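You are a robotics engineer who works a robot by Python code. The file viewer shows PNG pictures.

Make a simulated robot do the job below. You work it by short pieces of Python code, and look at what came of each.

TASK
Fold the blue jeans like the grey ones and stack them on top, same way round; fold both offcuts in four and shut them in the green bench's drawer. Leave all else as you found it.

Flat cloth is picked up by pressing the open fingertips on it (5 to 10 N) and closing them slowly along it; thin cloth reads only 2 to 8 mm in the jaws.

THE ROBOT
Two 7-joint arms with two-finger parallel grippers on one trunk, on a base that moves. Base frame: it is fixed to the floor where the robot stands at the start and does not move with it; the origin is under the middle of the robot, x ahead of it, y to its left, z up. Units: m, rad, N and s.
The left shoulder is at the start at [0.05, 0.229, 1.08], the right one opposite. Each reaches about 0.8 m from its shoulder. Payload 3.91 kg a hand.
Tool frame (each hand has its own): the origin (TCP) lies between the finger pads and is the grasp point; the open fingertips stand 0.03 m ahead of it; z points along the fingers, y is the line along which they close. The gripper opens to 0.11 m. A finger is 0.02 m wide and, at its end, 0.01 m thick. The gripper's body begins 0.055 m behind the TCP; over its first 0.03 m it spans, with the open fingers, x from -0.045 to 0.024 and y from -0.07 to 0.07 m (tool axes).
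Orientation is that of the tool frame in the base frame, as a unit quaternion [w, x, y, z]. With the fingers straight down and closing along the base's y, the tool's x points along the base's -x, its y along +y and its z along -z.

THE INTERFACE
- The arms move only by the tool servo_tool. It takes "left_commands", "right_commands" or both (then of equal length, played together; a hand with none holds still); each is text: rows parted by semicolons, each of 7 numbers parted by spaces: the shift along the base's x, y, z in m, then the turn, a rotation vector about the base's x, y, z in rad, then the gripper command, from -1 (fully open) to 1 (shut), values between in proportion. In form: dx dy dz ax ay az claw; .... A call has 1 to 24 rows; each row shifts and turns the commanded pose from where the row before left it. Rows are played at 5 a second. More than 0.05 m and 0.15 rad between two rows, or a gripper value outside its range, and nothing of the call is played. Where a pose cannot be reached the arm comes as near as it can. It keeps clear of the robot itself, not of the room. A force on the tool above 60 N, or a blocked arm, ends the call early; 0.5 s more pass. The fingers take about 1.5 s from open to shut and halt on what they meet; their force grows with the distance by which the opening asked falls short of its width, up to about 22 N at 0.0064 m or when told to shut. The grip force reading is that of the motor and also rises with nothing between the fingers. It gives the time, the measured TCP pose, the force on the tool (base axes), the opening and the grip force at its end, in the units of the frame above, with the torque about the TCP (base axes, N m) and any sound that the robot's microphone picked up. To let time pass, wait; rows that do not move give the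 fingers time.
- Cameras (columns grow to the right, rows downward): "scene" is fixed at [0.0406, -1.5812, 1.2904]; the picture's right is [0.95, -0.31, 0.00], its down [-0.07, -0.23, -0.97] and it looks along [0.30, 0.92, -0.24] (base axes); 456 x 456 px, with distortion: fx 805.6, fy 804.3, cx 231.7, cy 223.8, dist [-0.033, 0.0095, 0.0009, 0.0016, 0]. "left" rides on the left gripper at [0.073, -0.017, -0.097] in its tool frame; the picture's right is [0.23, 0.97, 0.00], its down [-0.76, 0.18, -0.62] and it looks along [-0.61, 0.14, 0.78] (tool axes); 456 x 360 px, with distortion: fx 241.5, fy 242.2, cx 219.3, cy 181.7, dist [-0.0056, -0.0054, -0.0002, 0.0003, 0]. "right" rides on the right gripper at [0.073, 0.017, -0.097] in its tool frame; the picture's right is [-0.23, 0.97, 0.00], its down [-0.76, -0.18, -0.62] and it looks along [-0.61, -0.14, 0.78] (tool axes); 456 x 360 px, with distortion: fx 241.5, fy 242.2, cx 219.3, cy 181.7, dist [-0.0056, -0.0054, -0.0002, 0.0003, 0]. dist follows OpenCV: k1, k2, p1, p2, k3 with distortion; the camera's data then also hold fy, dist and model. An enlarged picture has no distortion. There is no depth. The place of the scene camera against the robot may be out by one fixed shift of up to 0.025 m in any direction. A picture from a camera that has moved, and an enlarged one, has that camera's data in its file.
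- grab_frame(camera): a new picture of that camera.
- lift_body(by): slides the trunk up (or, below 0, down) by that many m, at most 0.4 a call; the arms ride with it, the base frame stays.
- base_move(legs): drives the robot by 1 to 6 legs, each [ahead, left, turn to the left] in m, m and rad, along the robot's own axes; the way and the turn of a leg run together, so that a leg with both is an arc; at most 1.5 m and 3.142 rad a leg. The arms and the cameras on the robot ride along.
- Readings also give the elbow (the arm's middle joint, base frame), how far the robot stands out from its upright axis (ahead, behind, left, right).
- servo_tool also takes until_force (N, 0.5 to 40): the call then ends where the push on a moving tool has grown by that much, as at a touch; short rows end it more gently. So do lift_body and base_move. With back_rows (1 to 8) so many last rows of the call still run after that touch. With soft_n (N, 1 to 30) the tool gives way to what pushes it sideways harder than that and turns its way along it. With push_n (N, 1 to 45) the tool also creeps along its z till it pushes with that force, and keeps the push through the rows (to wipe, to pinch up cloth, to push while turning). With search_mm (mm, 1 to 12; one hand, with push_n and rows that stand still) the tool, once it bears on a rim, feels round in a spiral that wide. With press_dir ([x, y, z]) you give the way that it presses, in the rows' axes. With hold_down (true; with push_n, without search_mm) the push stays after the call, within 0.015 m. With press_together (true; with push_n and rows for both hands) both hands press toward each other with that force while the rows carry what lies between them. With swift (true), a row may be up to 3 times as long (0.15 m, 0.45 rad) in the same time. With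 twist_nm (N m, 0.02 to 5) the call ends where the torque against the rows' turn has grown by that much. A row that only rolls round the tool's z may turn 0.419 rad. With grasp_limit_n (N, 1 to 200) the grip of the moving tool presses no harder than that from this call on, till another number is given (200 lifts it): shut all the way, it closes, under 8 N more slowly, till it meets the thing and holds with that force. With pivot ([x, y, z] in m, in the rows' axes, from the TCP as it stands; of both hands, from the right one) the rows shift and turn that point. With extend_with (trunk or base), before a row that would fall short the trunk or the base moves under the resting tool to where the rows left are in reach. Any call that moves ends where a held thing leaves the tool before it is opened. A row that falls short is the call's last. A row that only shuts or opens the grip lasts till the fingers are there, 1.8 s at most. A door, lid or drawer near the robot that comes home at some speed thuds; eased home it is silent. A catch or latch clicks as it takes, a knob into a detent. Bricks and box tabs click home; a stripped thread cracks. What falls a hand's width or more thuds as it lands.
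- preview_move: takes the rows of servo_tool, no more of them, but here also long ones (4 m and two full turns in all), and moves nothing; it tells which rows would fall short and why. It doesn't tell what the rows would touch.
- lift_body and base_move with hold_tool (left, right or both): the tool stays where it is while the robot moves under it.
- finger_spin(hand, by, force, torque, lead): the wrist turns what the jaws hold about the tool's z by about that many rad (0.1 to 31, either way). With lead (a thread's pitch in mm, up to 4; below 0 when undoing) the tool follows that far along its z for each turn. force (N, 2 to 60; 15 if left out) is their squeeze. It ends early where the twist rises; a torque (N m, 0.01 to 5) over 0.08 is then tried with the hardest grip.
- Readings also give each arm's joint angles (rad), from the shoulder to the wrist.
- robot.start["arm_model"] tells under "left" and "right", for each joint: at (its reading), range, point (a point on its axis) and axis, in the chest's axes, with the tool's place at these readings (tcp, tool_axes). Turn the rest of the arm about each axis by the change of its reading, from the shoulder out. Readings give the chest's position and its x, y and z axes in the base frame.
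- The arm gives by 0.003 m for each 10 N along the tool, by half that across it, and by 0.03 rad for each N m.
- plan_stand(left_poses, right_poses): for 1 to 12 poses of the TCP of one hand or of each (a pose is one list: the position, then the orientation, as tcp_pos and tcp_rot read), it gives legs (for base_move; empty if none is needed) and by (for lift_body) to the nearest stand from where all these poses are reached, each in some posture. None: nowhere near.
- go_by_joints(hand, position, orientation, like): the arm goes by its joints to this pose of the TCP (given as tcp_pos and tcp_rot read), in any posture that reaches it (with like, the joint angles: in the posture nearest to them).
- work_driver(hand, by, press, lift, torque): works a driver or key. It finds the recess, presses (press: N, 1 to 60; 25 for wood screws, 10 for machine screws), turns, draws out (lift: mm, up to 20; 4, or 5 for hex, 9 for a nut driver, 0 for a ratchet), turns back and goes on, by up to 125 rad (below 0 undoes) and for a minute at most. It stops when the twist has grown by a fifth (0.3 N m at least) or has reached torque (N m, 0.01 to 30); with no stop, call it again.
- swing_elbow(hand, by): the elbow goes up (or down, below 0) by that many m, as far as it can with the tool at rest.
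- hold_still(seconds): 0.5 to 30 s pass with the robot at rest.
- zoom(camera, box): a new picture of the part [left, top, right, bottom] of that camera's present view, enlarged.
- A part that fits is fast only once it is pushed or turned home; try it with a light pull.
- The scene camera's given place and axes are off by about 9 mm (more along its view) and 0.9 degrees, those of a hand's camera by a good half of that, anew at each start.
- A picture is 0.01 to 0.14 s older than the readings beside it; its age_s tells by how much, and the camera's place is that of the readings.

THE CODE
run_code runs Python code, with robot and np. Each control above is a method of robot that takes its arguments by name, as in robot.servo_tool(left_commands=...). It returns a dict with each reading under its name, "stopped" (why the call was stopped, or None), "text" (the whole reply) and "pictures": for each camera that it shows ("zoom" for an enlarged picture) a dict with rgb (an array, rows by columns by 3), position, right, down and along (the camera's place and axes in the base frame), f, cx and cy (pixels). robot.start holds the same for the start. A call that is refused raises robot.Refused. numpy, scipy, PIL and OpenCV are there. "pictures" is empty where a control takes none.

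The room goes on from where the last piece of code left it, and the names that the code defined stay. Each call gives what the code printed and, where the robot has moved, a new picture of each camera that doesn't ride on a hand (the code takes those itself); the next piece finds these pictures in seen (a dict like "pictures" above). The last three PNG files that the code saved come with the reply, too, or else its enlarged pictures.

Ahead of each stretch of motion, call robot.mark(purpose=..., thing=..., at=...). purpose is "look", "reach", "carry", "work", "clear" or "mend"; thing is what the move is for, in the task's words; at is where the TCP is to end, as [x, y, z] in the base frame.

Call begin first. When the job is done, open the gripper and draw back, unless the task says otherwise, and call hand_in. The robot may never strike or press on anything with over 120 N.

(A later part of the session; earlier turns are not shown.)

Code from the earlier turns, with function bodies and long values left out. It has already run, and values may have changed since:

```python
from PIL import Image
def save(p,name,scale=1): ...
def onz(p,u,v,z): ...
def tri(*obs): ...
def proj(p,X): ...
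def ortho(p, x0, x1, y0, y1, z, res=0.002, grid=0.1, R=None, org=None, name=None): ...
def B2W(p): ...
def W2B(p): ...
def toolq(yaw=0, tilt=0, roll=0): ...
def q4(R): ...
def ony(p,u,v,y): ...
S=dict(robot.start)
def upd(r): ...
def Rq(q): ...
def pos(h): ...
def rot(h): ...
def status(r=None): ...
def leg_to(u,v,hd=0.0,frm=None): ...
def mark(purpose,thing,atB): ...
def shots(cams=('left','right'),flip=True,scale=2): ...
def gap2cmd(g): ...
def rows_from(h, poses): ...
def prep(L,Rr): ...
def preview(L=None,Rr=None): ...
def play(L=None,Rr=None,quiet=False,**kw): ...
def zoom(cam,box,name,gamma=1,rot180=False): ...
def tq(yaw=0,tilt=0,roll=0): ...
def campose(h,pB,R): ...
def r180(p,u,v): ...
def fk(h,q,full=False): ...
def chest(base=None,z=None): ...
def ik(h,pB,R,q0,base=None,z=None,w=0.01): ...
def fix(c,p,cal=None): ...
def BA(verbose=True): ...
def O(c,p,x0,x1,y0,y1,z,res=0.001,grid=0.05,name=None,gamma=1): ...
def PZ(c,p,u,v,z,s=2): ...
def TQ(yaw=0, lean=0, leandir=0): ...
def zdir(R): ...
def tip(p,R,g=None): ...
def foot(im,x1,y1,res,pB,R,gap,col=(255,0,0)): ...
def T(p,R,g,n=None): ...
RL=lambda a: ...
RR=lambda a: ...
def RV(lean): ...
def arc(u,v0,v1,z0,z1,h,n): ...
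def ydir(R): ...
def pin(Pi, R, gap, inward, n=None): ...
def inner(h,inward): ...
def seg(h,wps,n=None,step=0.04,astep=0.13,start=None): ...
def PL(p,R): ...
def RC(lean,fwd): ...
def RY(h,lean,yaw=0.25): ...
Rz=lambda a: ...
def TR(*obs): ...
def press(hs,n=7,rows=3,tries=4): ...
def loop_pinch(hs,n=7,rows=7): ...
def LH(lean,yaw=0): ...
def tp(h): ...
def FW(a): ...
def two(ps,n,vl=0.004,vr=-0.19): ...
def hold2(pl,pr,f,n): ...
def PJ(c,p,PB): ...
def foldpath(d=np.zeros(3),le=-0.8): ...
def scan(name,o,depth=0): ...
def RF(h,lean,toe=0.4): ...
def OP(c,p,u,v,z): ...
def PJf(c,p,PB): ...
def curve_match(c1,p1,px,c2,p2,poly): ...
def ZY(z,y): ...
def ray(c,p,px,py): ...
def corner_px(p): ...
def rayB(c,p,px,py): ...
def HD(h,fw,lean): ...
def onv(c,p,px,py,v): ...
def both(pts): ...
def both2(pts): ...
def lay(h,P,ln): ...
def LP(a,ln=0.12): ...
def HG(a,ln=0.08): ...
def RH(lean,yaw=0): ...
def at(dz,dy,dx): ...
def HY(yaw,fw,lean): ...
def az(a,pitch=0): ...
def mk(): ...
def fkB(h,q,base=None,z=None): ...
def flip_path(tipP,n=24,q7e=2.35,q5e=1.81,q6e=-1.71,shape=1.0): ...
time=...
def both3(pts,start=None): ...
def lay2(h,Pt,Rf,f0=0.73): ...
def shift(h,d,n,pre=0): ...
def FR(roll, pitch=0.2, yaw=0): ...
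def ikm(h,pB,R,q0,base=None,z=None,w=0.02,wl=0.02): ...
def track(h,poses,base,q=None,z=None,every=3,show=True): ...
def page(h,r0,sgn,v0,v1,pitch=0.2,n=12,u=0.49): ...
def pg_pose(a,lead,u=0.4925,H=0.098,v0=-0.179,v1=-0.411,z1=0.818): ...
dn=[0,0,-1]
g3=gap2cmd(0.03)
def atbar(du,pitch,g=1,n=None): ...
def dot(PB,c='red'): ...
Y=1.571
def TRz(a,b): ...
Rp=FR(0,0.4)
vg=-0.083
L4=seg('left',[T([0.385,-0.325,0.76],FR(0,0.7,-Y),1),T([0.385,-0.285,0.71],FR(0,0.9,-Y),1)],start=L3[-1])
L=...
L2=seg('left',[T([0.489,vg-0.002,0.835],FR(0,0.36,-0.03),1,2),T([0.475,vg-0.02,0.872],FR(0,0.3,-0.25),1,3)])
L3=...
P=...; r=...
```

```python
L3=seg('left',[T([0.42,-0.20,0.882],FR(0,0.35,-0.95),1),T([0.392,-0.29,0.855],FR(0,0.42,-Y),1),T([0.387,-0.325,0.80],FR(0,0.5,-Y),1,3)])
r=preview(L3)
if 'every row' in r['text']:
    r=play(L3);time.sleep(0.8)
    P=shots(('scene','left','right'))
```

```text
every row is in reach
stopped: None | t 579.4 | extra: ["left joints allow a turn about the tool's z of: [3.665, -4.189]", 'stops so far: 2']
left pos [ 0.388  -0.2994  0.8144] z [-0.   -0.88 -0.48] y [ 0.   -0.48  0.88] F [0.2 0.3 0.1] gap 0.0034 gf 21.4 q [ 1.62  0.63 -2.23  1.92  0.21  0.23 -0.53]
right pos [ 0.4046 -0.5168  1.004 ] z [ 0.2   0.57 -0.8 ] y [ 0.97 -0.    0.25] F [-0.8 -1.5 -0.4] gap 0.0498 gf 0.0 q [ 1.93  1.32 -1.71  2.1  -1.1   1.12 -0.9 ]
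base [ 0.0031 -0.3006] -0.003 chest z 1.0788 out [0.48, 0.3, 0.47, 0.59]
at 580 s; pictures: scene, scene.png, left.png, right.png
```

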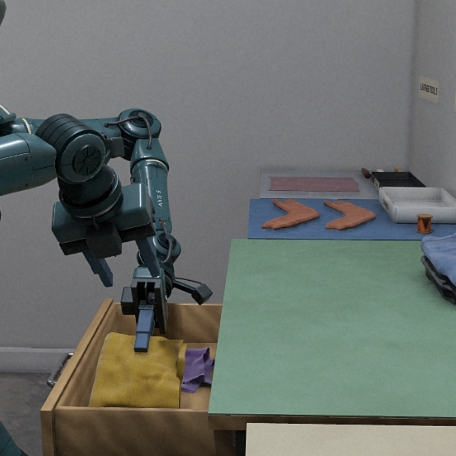

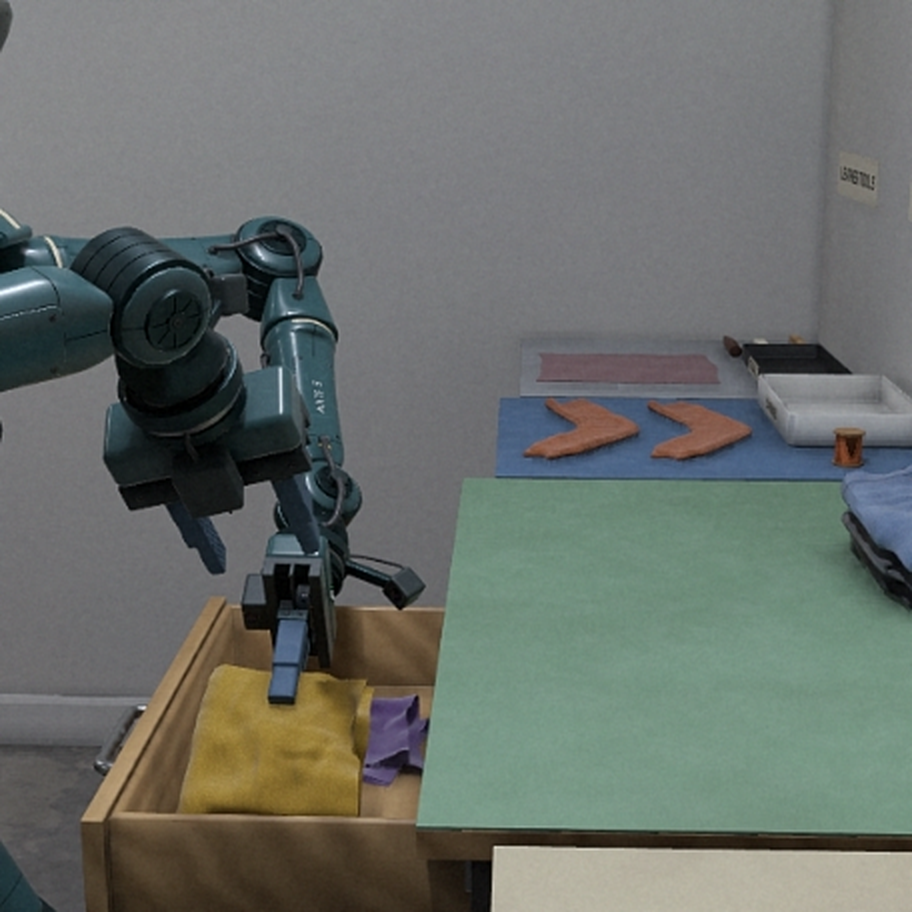

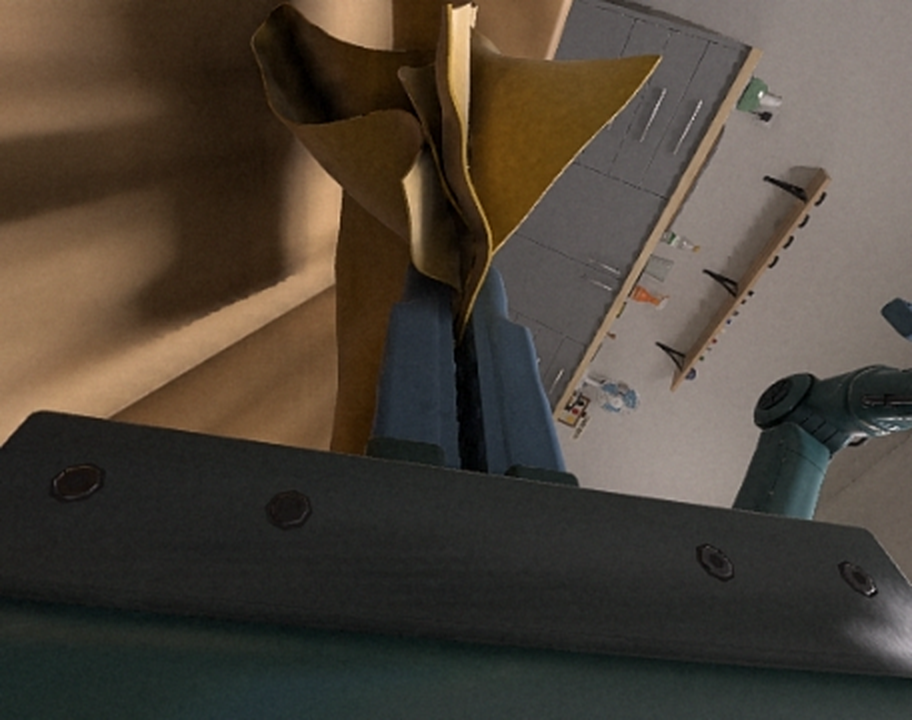

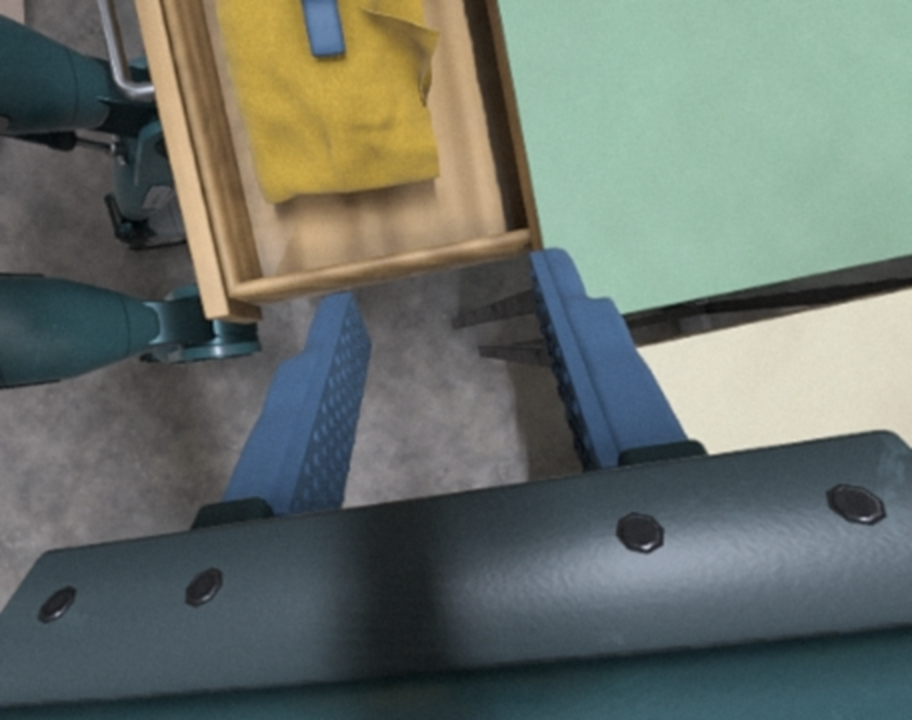

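```python
La=seg('left',[T([0.386,-0.345,0.778],FR(0,0.5,-Y),1,2),T([0.384,-0.33,0.757],FR(0,0.55,-Y),1,2),T([0.383,-0.305,0.743],FR(0,0.6,-Y),1,2),T([0.383,-0.287,0.737],FR(0,0.63,-Y),1,2)])
Pt=np.array([0.383,-0.287,0.735])
def rel(dy):
    a=seg('left',[pin(Pt,FR(0,0.64,-Y),0.034,dn,3)],start=La[-1])
    b=seg('left',[pin(Pt+[0,0.012,-0.012],FR(0,0.78,-Y+dy*0.6),0.034,dn,2),pin(Pt+[0,0.03,-0.021],FR(0,0.92,-Y+dy),0.034,dn,2),pin(Pt+[0,0.054,-0.012],FR(0,1.05,-Y+dy),0.034,dn,2),pin(Pt+[0,0.062,0.025],FR(0,1.15,-Y+dy),0.034,dn,2),T(Pt+[0,0.03,0.085],FR(0,1.3,-Y+dy),gap2cmd(0.04),2)],start=a[-1])
    return a+b
for dy in(0,0.1,0.18):
    Lb=rel(dy);r=preview(La+Lb)
    if 'every row' in r['text']: print(dy);break
track('left',La+Lb,None,every=2)
```

```text
every row is in reach
0
   0 [ 1.57  0.62 -2.2   1.9   0.17  0.2  -0.51] 0.0 0.0 dq 0.06 [0.32 0.09 1.07]
   2 [ 1.52  0.6  -2.19  1.87  0.12  0.18 -0.5 ] 0.0 0.0 dq 0.04 [0.32 0.09 1.05]
   4 [ 1.52  0.62 -2.23  1.87 -0.01  0.19 -0.4 ] 0.0 0.0 dq 0.07 [0.31 0.1  1.05]
   6 [ 1.52  0.67 -2.24  1.87 -0.2   0.2  -0.25] 0.0 0.0 dq 0.1 [0.31 0.11 1.05]
   8 [ 1.52  0.69 -2.23  1.88 -0.37  0.21 -0.08] 0.0 0.0 dq 0.08 [0.3  0.11 1.05]
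   10 [ 1.53  0.68 -2.21  1.9  -0.49  0.2   0.06] 0.0 0.0 dq 0.07 [0.31 0.11 1.06]
   12 [ 1.64  0.6  -2.33  1.91 -0.82  0.17  0.47] 0.0 0.0 dq 0.24 [0.32 0.09 1.08]
   14 [ 1.59  0.63 -2.22  1.93 -1.43  0.35  1.06] 0.0 0.0 dq 0.26 [0.31 0.1  1.07]
   16 [ 1.62  0.67 -2.17  1.97 -1.56  0.53  1.19] 0.0 0.0 dq 0.08 [0.31 0.11 1.08]
   18 [ 1.74  0.65 -2.16  2.03 -1.53  0.67  1.27] 0.0 0.0 dq 0.07 [0.31 0.1  1.11]
   20 [ 1.89  0.53 -2.09  2.03 -1.41  0.87  1.38] 0.0 0.0 dq 0.1 [0.32 0.07 1.16]
at 580 s; pictures: scene
```

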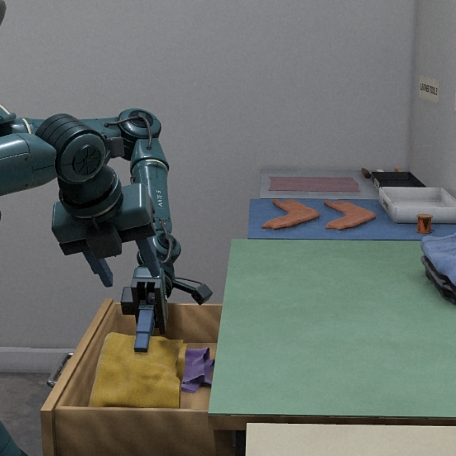

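```python
r=play(La);time.sleep(0.4)
P=shots(('scene','left','right'))
```

```text
stopped: None | t 582.4 | extra: ["left joints allow a turn about the tool's z of: [3.665, -4.189]", 'stops so far: 2']
left pos [ 0.3831 -0.2621  0.7547] z [ 0.   -0.81 -0.58] y [ 0.   -0.58  0.81] F [0.1 0.4 0.2] gap 0.0034 gf 22.7 q [ 1.58  0.64 -2.34  1.87  0.14  0.21 -0.55]
right pos [ 0.4046 -0.5169  1.0039] z [ 0.2   0.57 -0.8 ] y [ 0.97 -0.    0.25] F [-0.8 -1.  -0.6] gap 0.0498 gf 0.0 q [ 1.93  1.32 -1.71  2.1  -1.1   1.12 -0.9 ]
base [ 0.003  -0.3006] -0.003 chest z 1.0787 out [0.48, 0.3, 0.47, 0.59]
at 583 s; pictures: scene, scene.png, left.png, right.png
```

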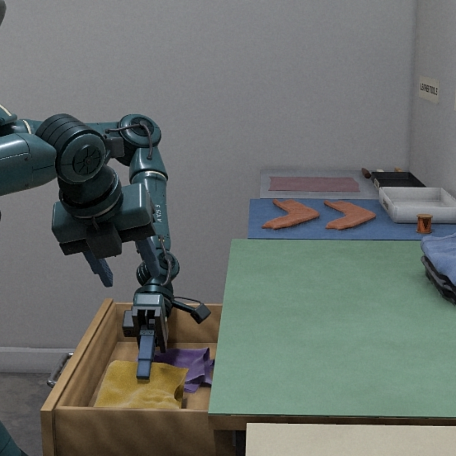

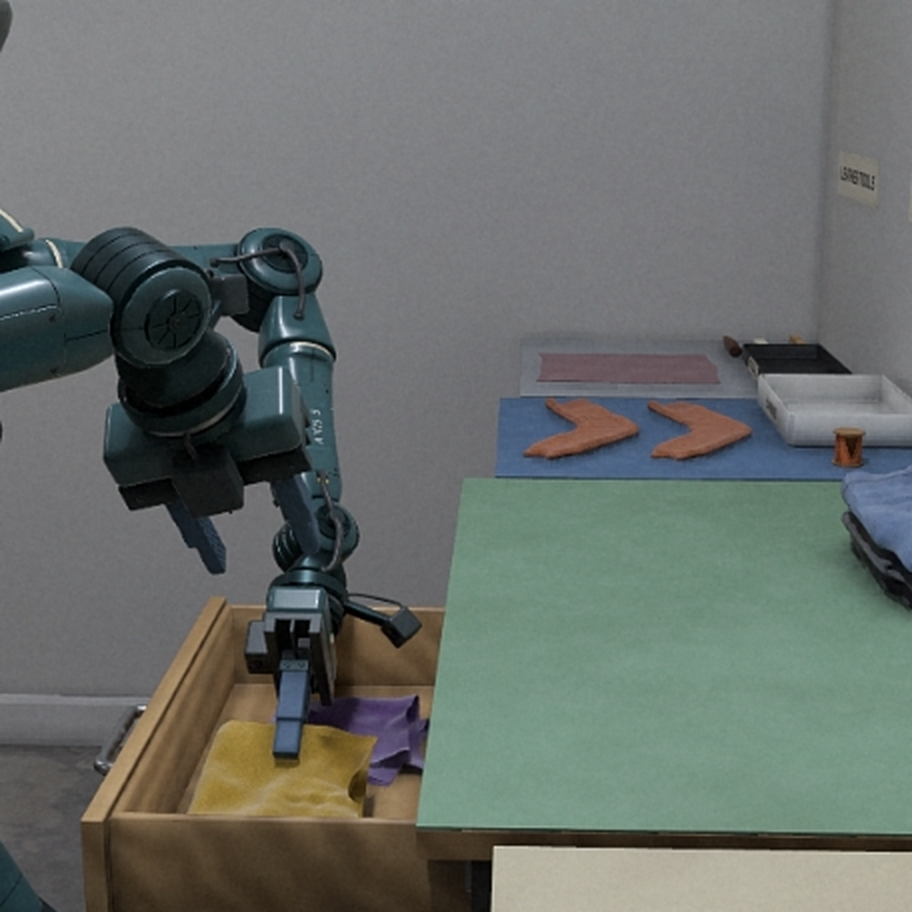

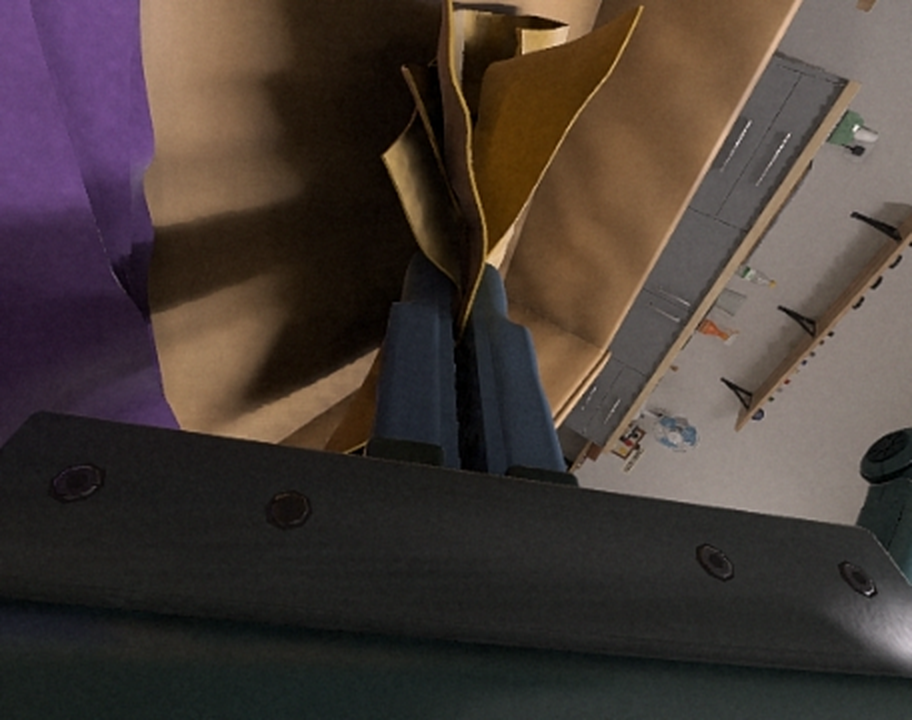

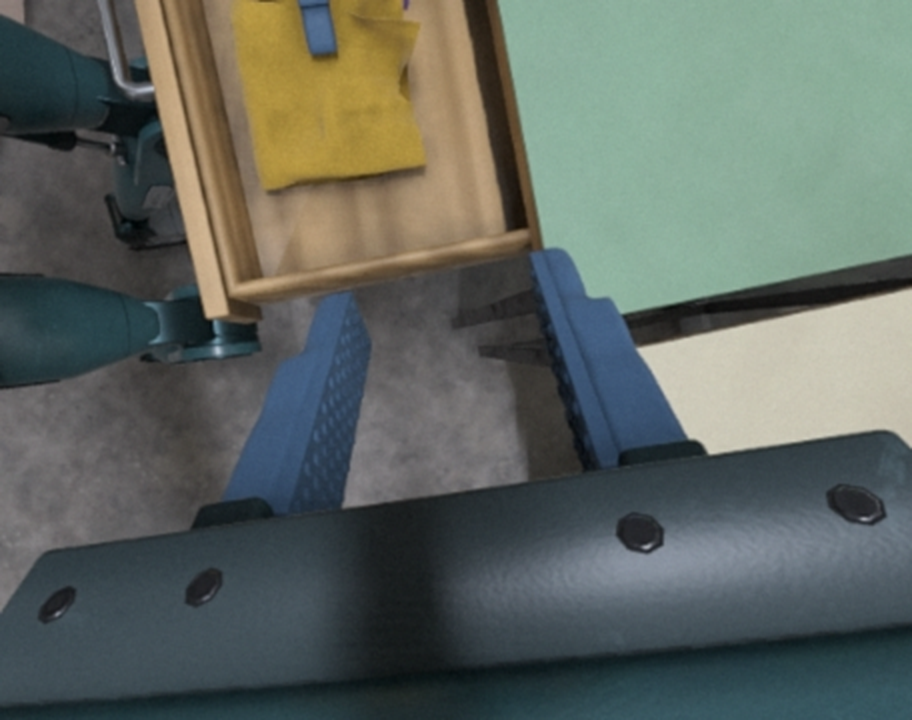

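```python
Lb=rel(0)
r=preview(Lb)
if 'every row' in r['text']:
    mark('clear','yellow offcut',Lb[-1][0])
    r=play(Lb);time.sleep(1.0)
    P=shots(('left','right'))
    z1=zoom('scene',[85,300,235,450],'z1.png',0.6)
```

```text
every row is in reach
stopped: None | t 587.7 | extra: ["left joints allow a turn about the tool's z of: [4.363, -1.571]", 'stops so far: 2']
left pos [ 0.383  -0.2492  0.8486] z [-0.   -0.26 -0.96] y [-0.   -0.96  0.26] F [-0.4  0.2 -0.1] gap 0.0397 gf 0.1 q [ 1.61  0.6  -1.77  2.02 -1.57  1.14  1.4 ]
right pos [ 0.4046 -0.5168  1.004 ] z [ 0.2   0.57 -0.8 ] y [ 0.97 -0.    0.25] F [-0.8 -0.7 -0.9] gap 0.0498 gf 0.0 q [ 1.93  1.32 -1.71  2.1  -1.1   1.12 -0.9 ]
base [ 0.0031 -0.3005] -0.003 chest z 1.0794 out [0.48, 0.3, 0.45, 0.59]
at 588 s; pictures: scene, left.png, right.png, z1.png
```

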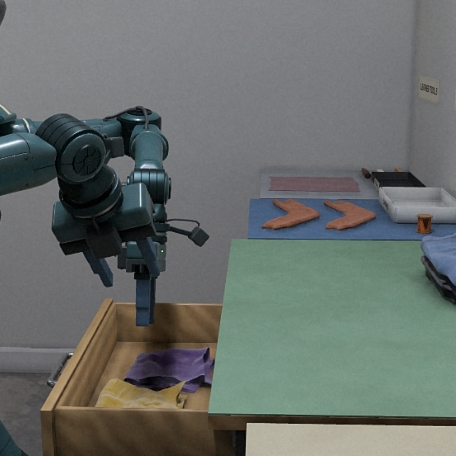

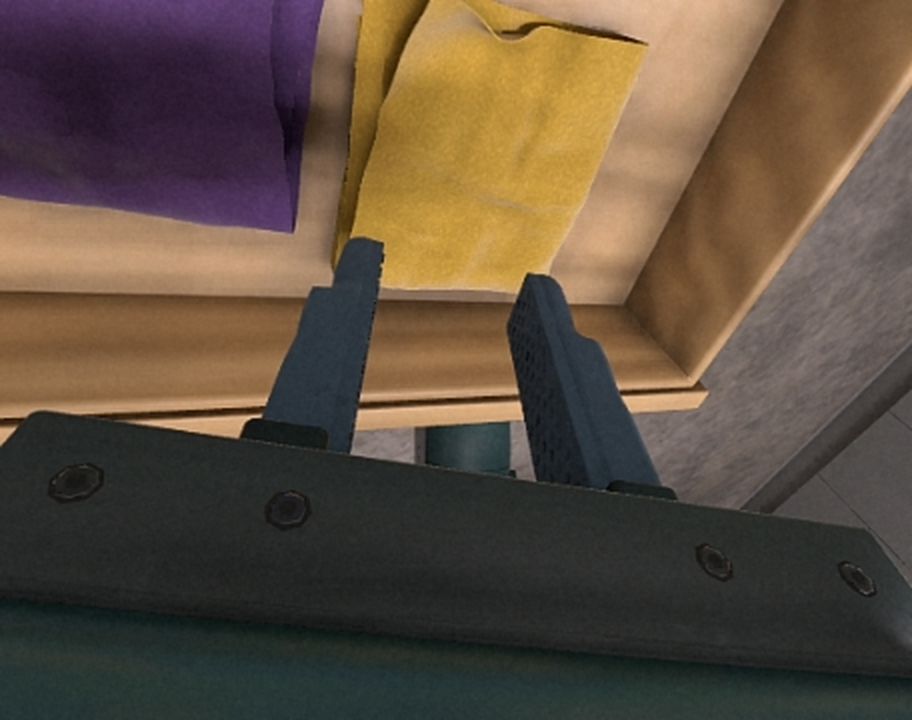

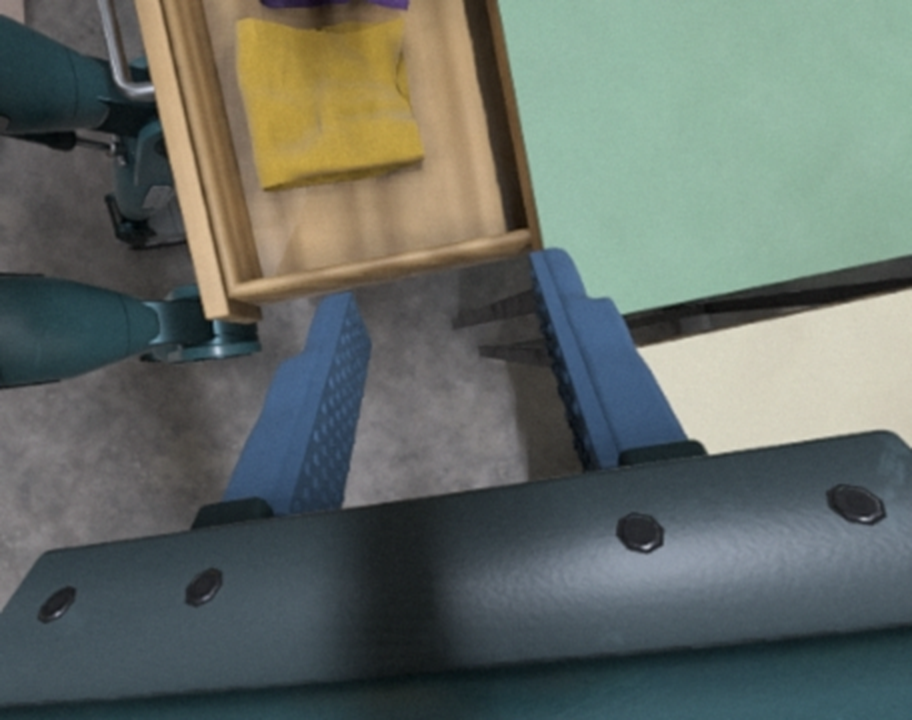

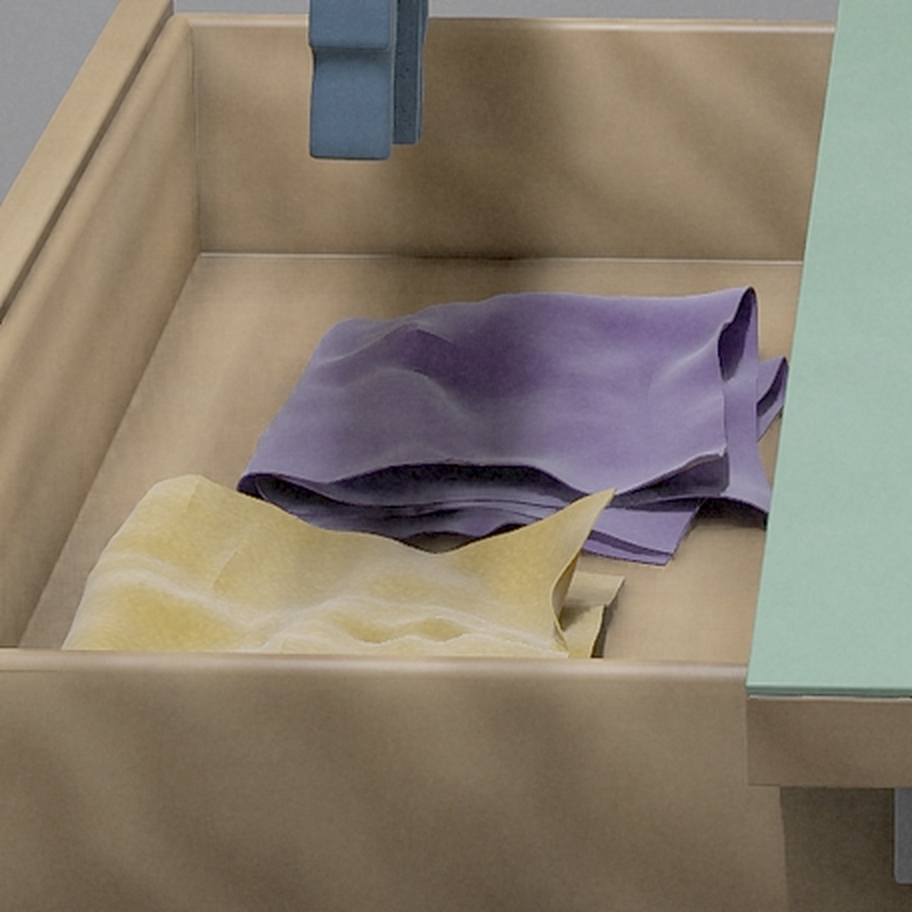

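```python
z2=zoom('right',[105,0,235,110],'z2.png',0.8)
z3=zoom('left',[100,0,340,160],'z3.png',0.8)
print('yellow top corner',TR(('scene',z1,613,489),('right',P['right'],403,17)))
print('yellow closed near',TR(('scene',z1,188,477),('right',P['right'],243,19)))
print('yellow low corner',PZ('scene',z1,625,578,0.697))
print('purple bottom corner',PZ('scene',z1,665,563,0.695),PZ('scene',z1,700,507,0.697))
print('yellow far',PZ('right',P['right'],264,190,0.70),PZ('right',P['right'],422,165,0.70),PZ('left',P['left'],647,43,0.715))
```

```text
yellow top corner (array([ 0.4501, -0.2559,  0.7252]), [0.0028, 0.0028])
yellow closed near (array([ 0.3273, -0.2342,  0.713 ]), [0.0008, 0.0008])
yellow low corner [ 0.4505 -0.253   0.697 ]
purple bottom corner [ 0.4599 -0.2385  0.695 ] [ 0.4665 -0.2061  0.697 ]
yellow far [ 0.3151 -0.3659  0.7   ] [ 0.4505 -0.364   0.7   ] [ 0.4479 -0.3694  0.715 ]
at 588 s; pictures: z2.png, z3.png
```

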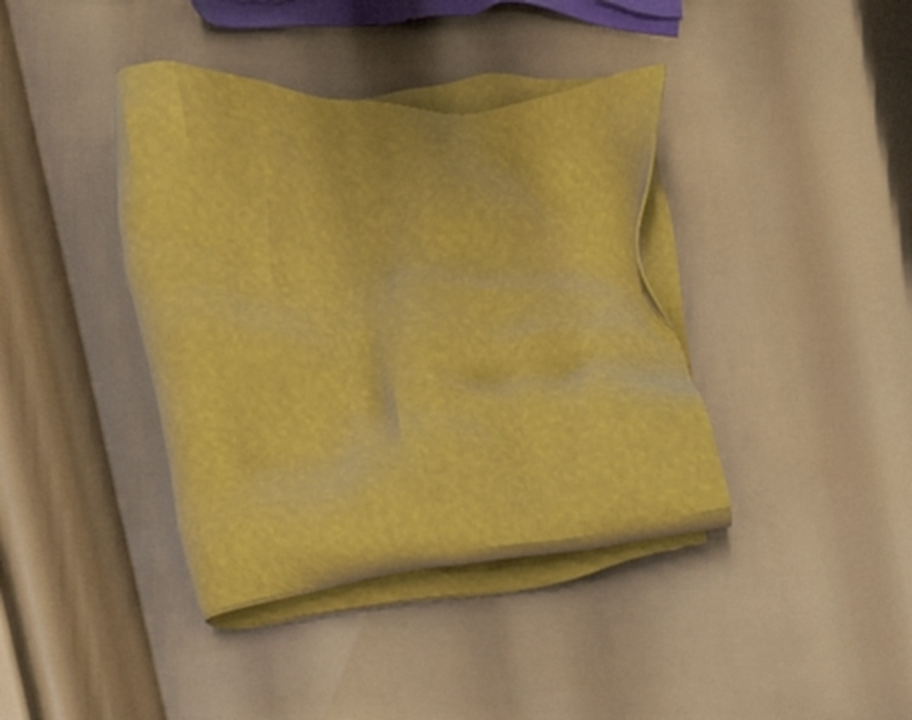

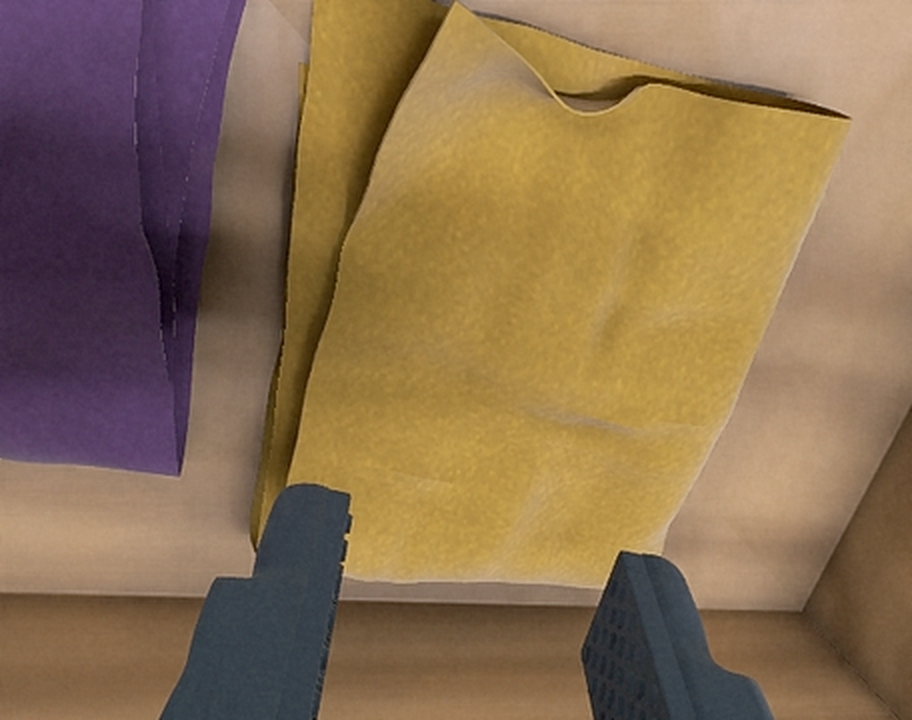

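```python
print('yellow top corner',TR(('scene',z1,613,489),('left',z3,458,3)))
Rh2=HG(0.07,0.0)
L=seg('left',[T([0.31,-0.245,0.825],FR(0,1.5,-2.4),gap2cmd(0.036)),T([0.24,-0.235,0.805],Rh2,g3),T([0.233,-0.235,0.765],Rh2,g3,2)])
Ld=seg('left',[T([0.232,-0.235,0.716],Rh2,g3)],start=L[-1])
Lp=seg('left',[T([0.36,-0.233,0.716],HG(0.25,0),1),T([0.474,-0.231,0.716],HG(0.35,0),1)],start=Ld[-1])
print(len(L),zdir(Rh2),ydir(Rh2))
r=preview(L+Ld+Lp)
track('left',L+Ld+Lp,None)
if 'every row' in r['text']:
    mark('reach',"green bench's drawer",Ld[-1][0])
    r=play(L)
    P=shots(('scene','left','right'))
```

```text
yellow top corner (array([ 0.4488, -0.2671,  0.7291]), [0.0001, 0.0001])
15 [ 0.0699  0.     -0.9976] [-0.9976 -0.0002 -0.0699]
every row is in reach
   0 [ 1.62  0.6  -1.78  2.05 -1.56  1.16  1.31] 0.0 0.0 dq 0.09 [0.32 0.09 1.09]
   3 [ 1.65  0.56 -1.79  2.11 -1.55  1.24  1.06] 0.0 0.0 dq 0.08 [0.33 0.08 1.1 ]
   6 [ 1.68  0.5  -1.81  2.19 -1.55  1.31  0.84] 0.0 0.0 dq 0.07 [0.33 0.06 1.11]
   9 [ 1.69  0.46 -1.85  2.33 -1.66  1.32  0.67] 0.0 0.0 dq 0.05 [0.34 0.05 1.11]
   12 [ 1.69  0.38 -1.91  2.46 -1.79  1.33  0.52] 0.0 0.0 dq 0.05 [0.35 0.03 1.11]
   15 [ 1.54  0.34 -2.07  2.39 -2.04  1.29  0.58] 0.0 0.0 dq 0.09 [0.35 0.01 1.06]
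   18 [ 1.55  0.37 -2.13  2.24 -2.12  1.22  0.46] 0.0 0.0 dq 0.06 [0.35 0.02 1.06]
   21 [ 1.59  0.39 -2.13  2.02 -2.12  1.12  0.26] 0.0 0.0 dq 0.1 [0.35 0.03 1.08]
   23 [ 1.6   0.37 -2.12  1.8  -2.09  1.04  0.1 ] 0.0 0.0 dq 0.11 [0.35 0.02 1.08]
stopped: None | t 591.1 | extra: ["left joints allow a turn about the tool's z of: [4.014, -2.793]", 'stops so far: 2']
left pos [ 0.23   -0.2357  0.7949] z [ 0.07 -0.   -1.  ] y [-1.    0.   -0.07] F [-0.2  0.2  0. ] gap 0.0302 gf 0.0 q [ 1.59  0.34 -2.01  2.42 -1.96  1.31  0.58]
right pos [ 0.4047 -0.5169  1.004 ] z [ 0.2   0.57 -0.8 ] y [ 0.97 -0.    0.25] F [-0.7 -0.9 -0.8] gap 0.0498 gf 0.1 q [ 1.93  1.32 -1.71  2.11 -1.1   1.12 -0.9 ]
base [ 0.0031 -0.3005] -0.003 chest z 1.0801 out [0.45, 0.3, 0.38, 0.59]
at 591 s; pictures: scene, scene.png, left.png, right.png
```

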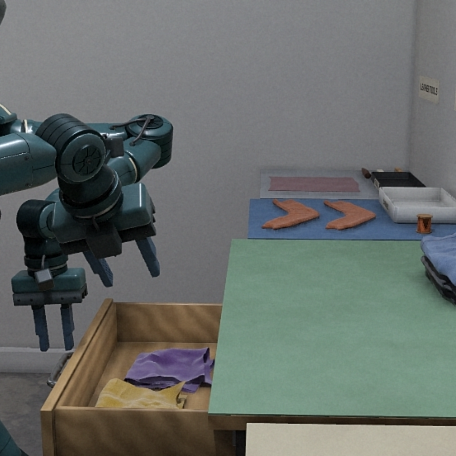

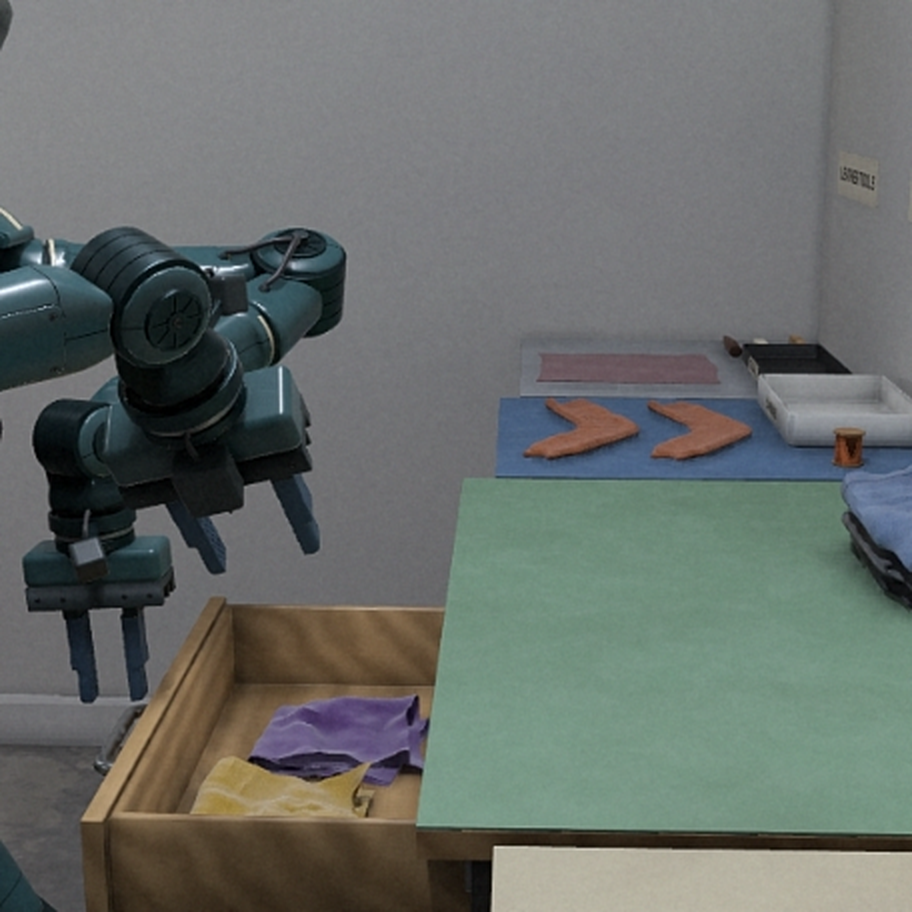

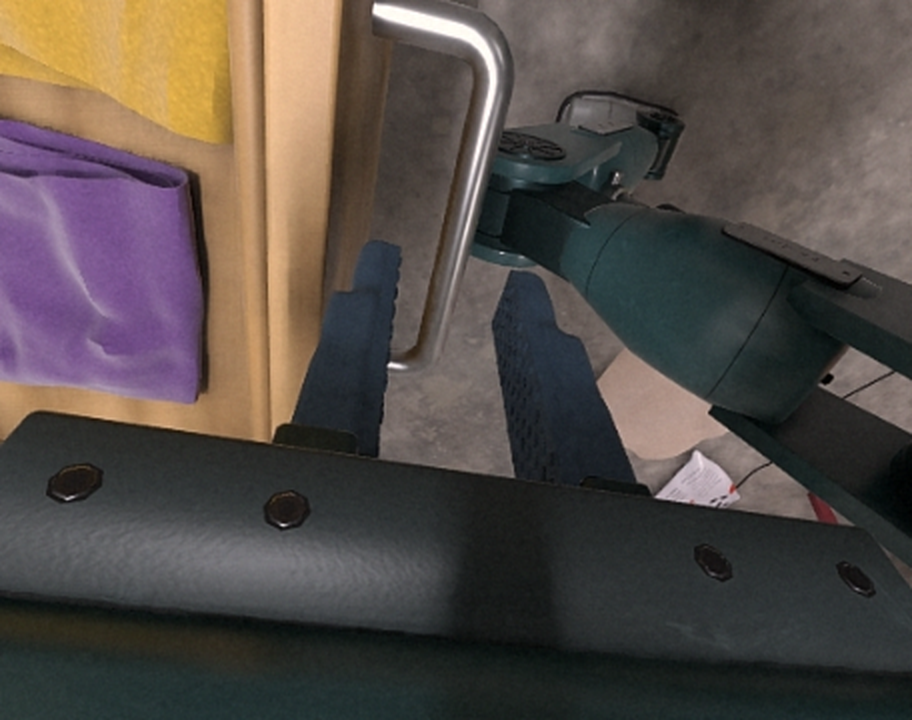

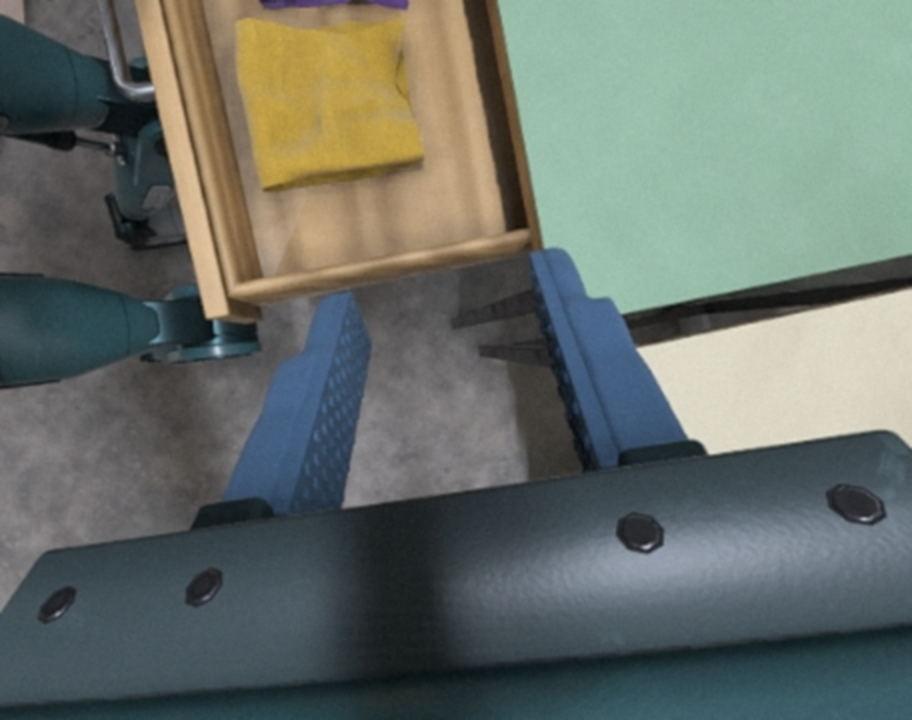

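```python
def campose(c,p,pB,R):
    R0=rot(c);p0=np.array(S[c+'_tcp_pos']);q=dict(p);M=R*R0.inv()
    q['position']=B2W(pB)+M.apply(np.array(p['position'])-p0)
    for k in('right','down','along'): q[k]=M.apply(np.array(p[k]))
    return q
pq=campose('right',P['right'],[0.3828,-0.2514,0.8784],FR(0,1.345,0.1))
for nm,px,z in [('bottom',(492,100),0.695),('second',(494,92),0.697),('third',(550,41),0.70),('closed near',(254,113),0.705)]:
    print(nm,PZ('right',pq,*px,z))
pq=campose('right',P['right'],[0.4032,-0.1175,0.7296],FR(0,1.571,-0.15))
for nm,px,z in [('top spine',(683,102),0.722),('bottom spine',(738,186),0.708),('closed far',(213,289),0.703)]:
    print(nm,PZ('right',pq,*px,z))
for px in [(490,70),(462,220),(428,355)]: print('bar',PZ('left',P['left'],*px,0.731))
```

```text
bottom [ 0.4526 -0.2289  0.695 ]
second [ 0.4533 -0.225   0.697 ]
third [ 0.4831 -0.206   0.7   ]
closed near [ 0.3312 -0.2148  0.705 ]
top spine [ 0.464 -0.084  0.722]
bottom spine [ 0.48   -0.1121  0.708 ]
closed far [ 0.3398 -0.0918  0.703 ]
bar [ 0.2319 -0.2876  0.731 ]
bar [ 0.2287 -0.2425  0.731 ]
bar [ 0.2282 -0.1823  0.731 ]
at 591 s; pictures: none, as the robot has not moved
```

```python
L=seg('left',[T([0.231,-0.235,0.716],Rh2,g3,3),(None,None,1,1),(None,None,1,1)])
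r=play(L)
if not r['stopped'] and S['left_finger_gap']>0.006:
    bar=pos('left')+0.014*zdir(rot('left'));print(bar)
    def atbar2(u,lean,n):
        R=HG(lean,0);return (np.array([u,bar[1]+0.022*(u-bar[0]),bar[2]])-0.014*zdir(R),R,1,n)
    mark('work',"green bench's drawer",[0.463,-0.23,0.744])
    L=seg('left',[atbar2(0.26,0.12,2),atbar2(0.41,0.35,7),atbar2(0.44,0.38,2)])
    r=play(L,soft_n=8)
    if not r['stopped']:
        r=play(seg('left',[atbar2(0.478,0.38,4)]),until_force=14)
        print(r['text'][:600])
P=shots(('scene','left','right'))
```

```text
stopped: None | t 593.0 | extra: ["left joints allow a turn about the tool's z of: [4.189, -2.967]", 'stops so far: 2']
left pos [ 0.2305 -0.2347  0.7463] z [ 0.07 -0.   -1.  ] y [-1.   -0.01 -0.07] F [ 2.3 -0.3  0.6] gap 0.0122 gf 22.2 q [ 1.49  0.32 -2.13  2.34 -2.11  1.26  0.59]
right pos [ 0.4048 -0.5169  1.0039] z [ 0.2   0.57 -0.8 ] y [ 0.97 -0.    0.25] F [-0.8 -1.1 -0.9] gap 0.0498 gf 0.2 q [ 1.93  1.32 -1.71  2.11 -1.1   1.12 -0.9 ]
base [ 0.0031 -0.3006] -0.003 chest z 1.0806 out [0.45, 0.3, 0.38, 0.59]
[ 0.2314 -0.2347  0.7323]
stopped: None | t 595.7 | extra: ["left joints allow a turn about the tool's z of: [3.491, -3.665]", 'stops so far: 2']
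left pos [ 0.429  -0.2304  0.7453] z [ 0.35  0.01 -0.94] y [-0.94 -0.01 -0.35] F [-8.7 -0.3  2. ] gap 0.012 gf 22.2 q [ 1.57  0.38 -2.1   1.92 -2.17  1.12  0.22]
right pos [ 0.4042 -0.5169  1.0042] z [ 0.21  0.57 -0.8 ] y [ 0.97 -0.    0.25] F [-0.4 -1.1 -1.1] gap 0.0498 gf 0.1 q [ 1.93  1.32 -1.71  2.11 -1.1   1.12 -0.9 ]
base [ 0.0031 -0.3006] -0.003 chest z 1.0805 out [0.46, 0.3, 0.39, 0.59]
stopped: stopped in row 4 (left hand): the force on the tool changed by as much as was asked; the commanded pose now lies on the row's line, as far along as the tool got | t 598.1 | extra: ["left joints allow a turn about the tool's z of: [3.316, -3.665]", 'heard: thud', 'stops so far: 2', "stopped in row 4 (left hand): the force on the tool changed by as much as was asked; the commanded pose now lies on the row's line, as far along as the tool got"]
left pos [ 0.4624 -0.2296  0.7451] z [ 0.37  0.   -0.93] y [-0.93 -0.01 -0.37] F [-3.1  0.5  1.9] gap 0.012 gf 22.2 q [ 1.56  0.38 -2.09  1.81 -2.15  1.08  0.13]
right pos [ 0.4046 -0.517   1.0042] z [ 0.2   0.57 -0.8 ] y [ 0.97 -0.    0.25] F [-1.1 -1.  -0.8] gap 0.0498 gf 0.1 q [ 1.93  1.32 -1.71  2.11 -1.1   1.12 -0.9 ]
base [ 0.0032 -0.3005] -0.003 chest z 1.0805 out [0.49, 0.3, 0.39, 0.59]
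clock: 598.1
left_tcp_pos: [0.356, -0.3739, 0.7451]
left_tcp_rot: [0.108, -0.568, 0.801, -0.154]
left_contact_force: [-2.8, 1.5, 1.9]
left_ft_torque: [-0.01, 0.07, 0.43]
left_finger_gap: 0.012
left_gripper_force: 22.2
left_joint angles: [1.562, 0.377, -2.087, 1.812, -2.147, 1.075, 0.126]
left_elbow: [0.336, -0.0921, 1.068]
right_tcp_pos: [0.2034, -0.6242, 1.0042]
right_tcp_rot: [-0.072, 0.756, 0.572, 0.31]
right_contact_force: [-1.4, -0.6, -0.8]
right_ft_torque: [0.1, -0.21, -0.04]
right_finger_gap: 0.0498
right_gripper_force: 0.1
right_joint angles: [1.93, 1.319, -1.712, 2.107, -1.103, 1.119,
at 598 s; pictures: scene, scene.png, left.png, right.png
```

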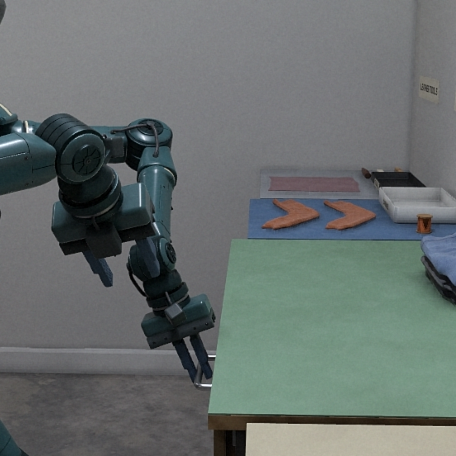

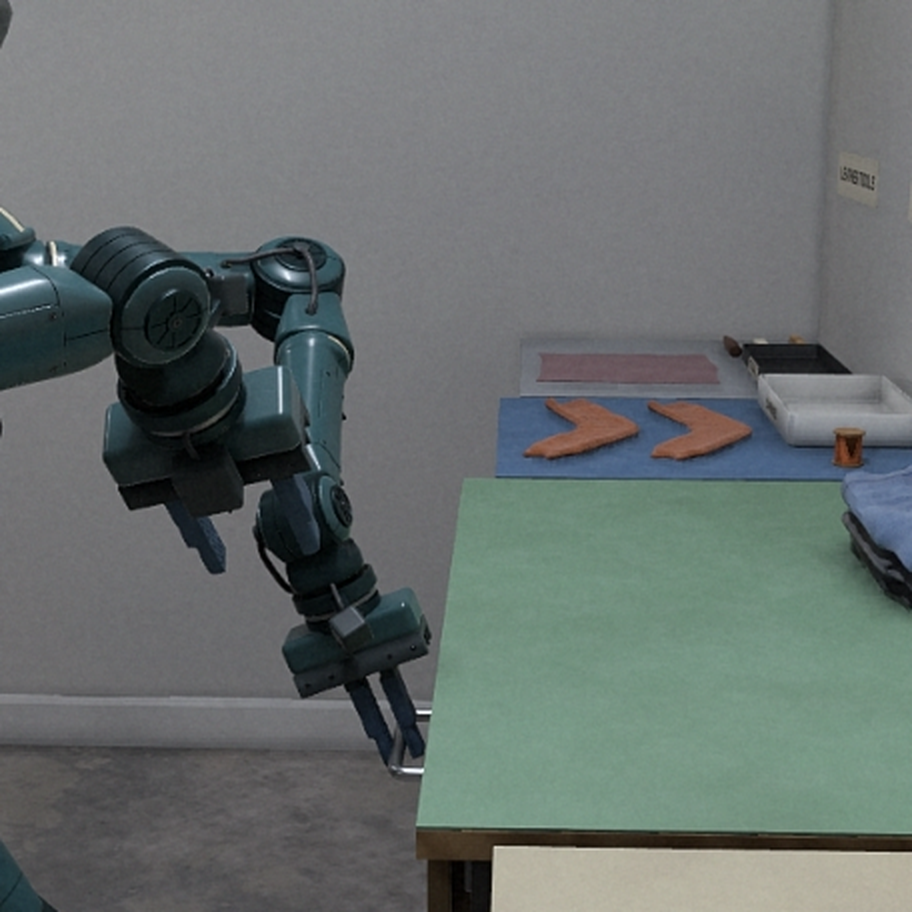

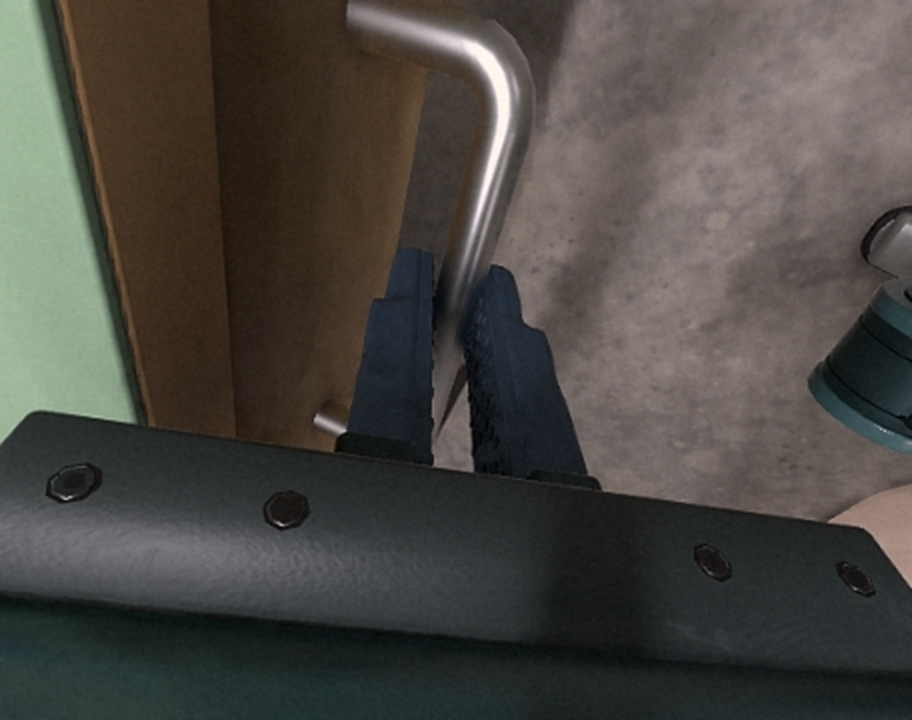

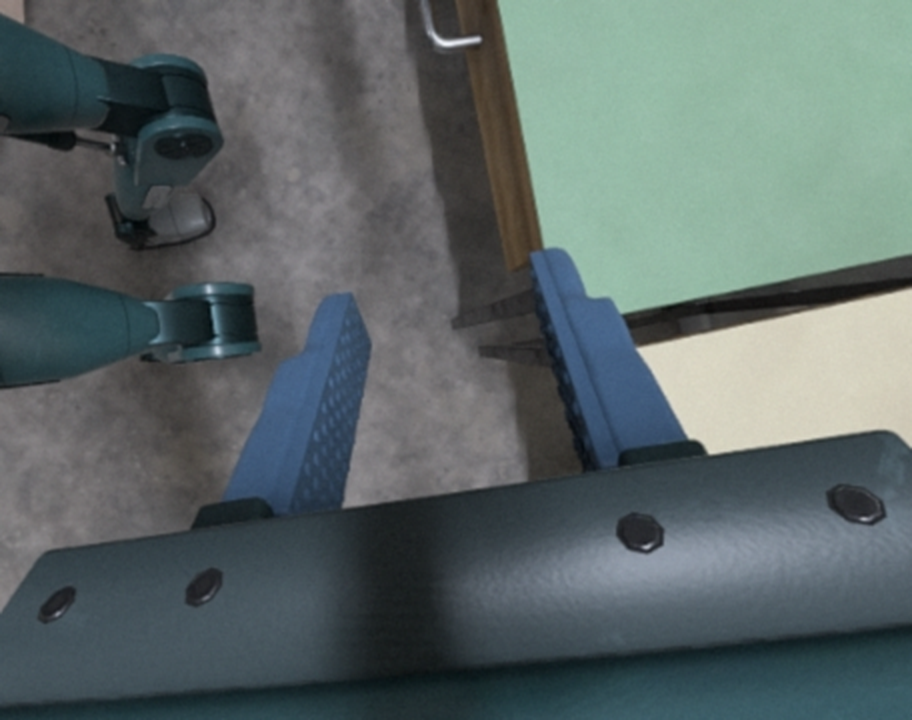

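```python
R0=rot('left');t=tp('left')
L=seg('left',[(pos('left')+[-0.001,0,0],None,g3,3),T(t-0.06*zdir(R0)+[-0.002,0,0],R0,g3,3),T([0.42,-0.19,0.87],HG(0.4,0.1),gap2cmd(0.07),3),T([0.42,-0.12,0.98],HG(0.45,0.2),-1,4)])
Rr=seg('right',[(None,None,None,6),(None,None,-1,7)])
r=preview(L,Rr)
if 'every row' in r['text']:
    mark('clear',"green bench's drawer",L[-1][0])
    r=play(L,Rr);time.sleep(1.0)
    P=shots(('scene','left','right'))
```

```text
every row is in reach
stopped: None | t 602.1 | extra: ["left joints allow a turn about the tool's z of: [2.618, -3.316]", "right joints allow a turn about the tool's z of: [3.84, -2.094]", 'stops so far: 2']
left pos [ 0.4081 -0.1141  1.0068] z [ 0.44 -0.2  -0.88] y [-0.89  0.02 -0.45] F [-0.3 -0.2  0.2] gap 0.1098 gf 0.0 q [ 2.11  1.08 -1.8   2.29 -1.58  1.23 -0.39]
right pos [ 0.4036 -0.5169  1.0038] z [ 0.2   0.57 -0.8 ] y [ 0.97 -0.    0.25] F [-0.8 -1.4 -0.6] gap 0.1101 gf 0.1 q [ 1.93  1.32 -1.71  2.11 -1.1   1.12 -0.9 ]
base [ 0.0031 -0.3005] -0.003 chest z 1.0813 out [0.48, 0.3, 0.55, 0.59]
at 602 s; pictures: scene, scene.png, left.png, right.png
```

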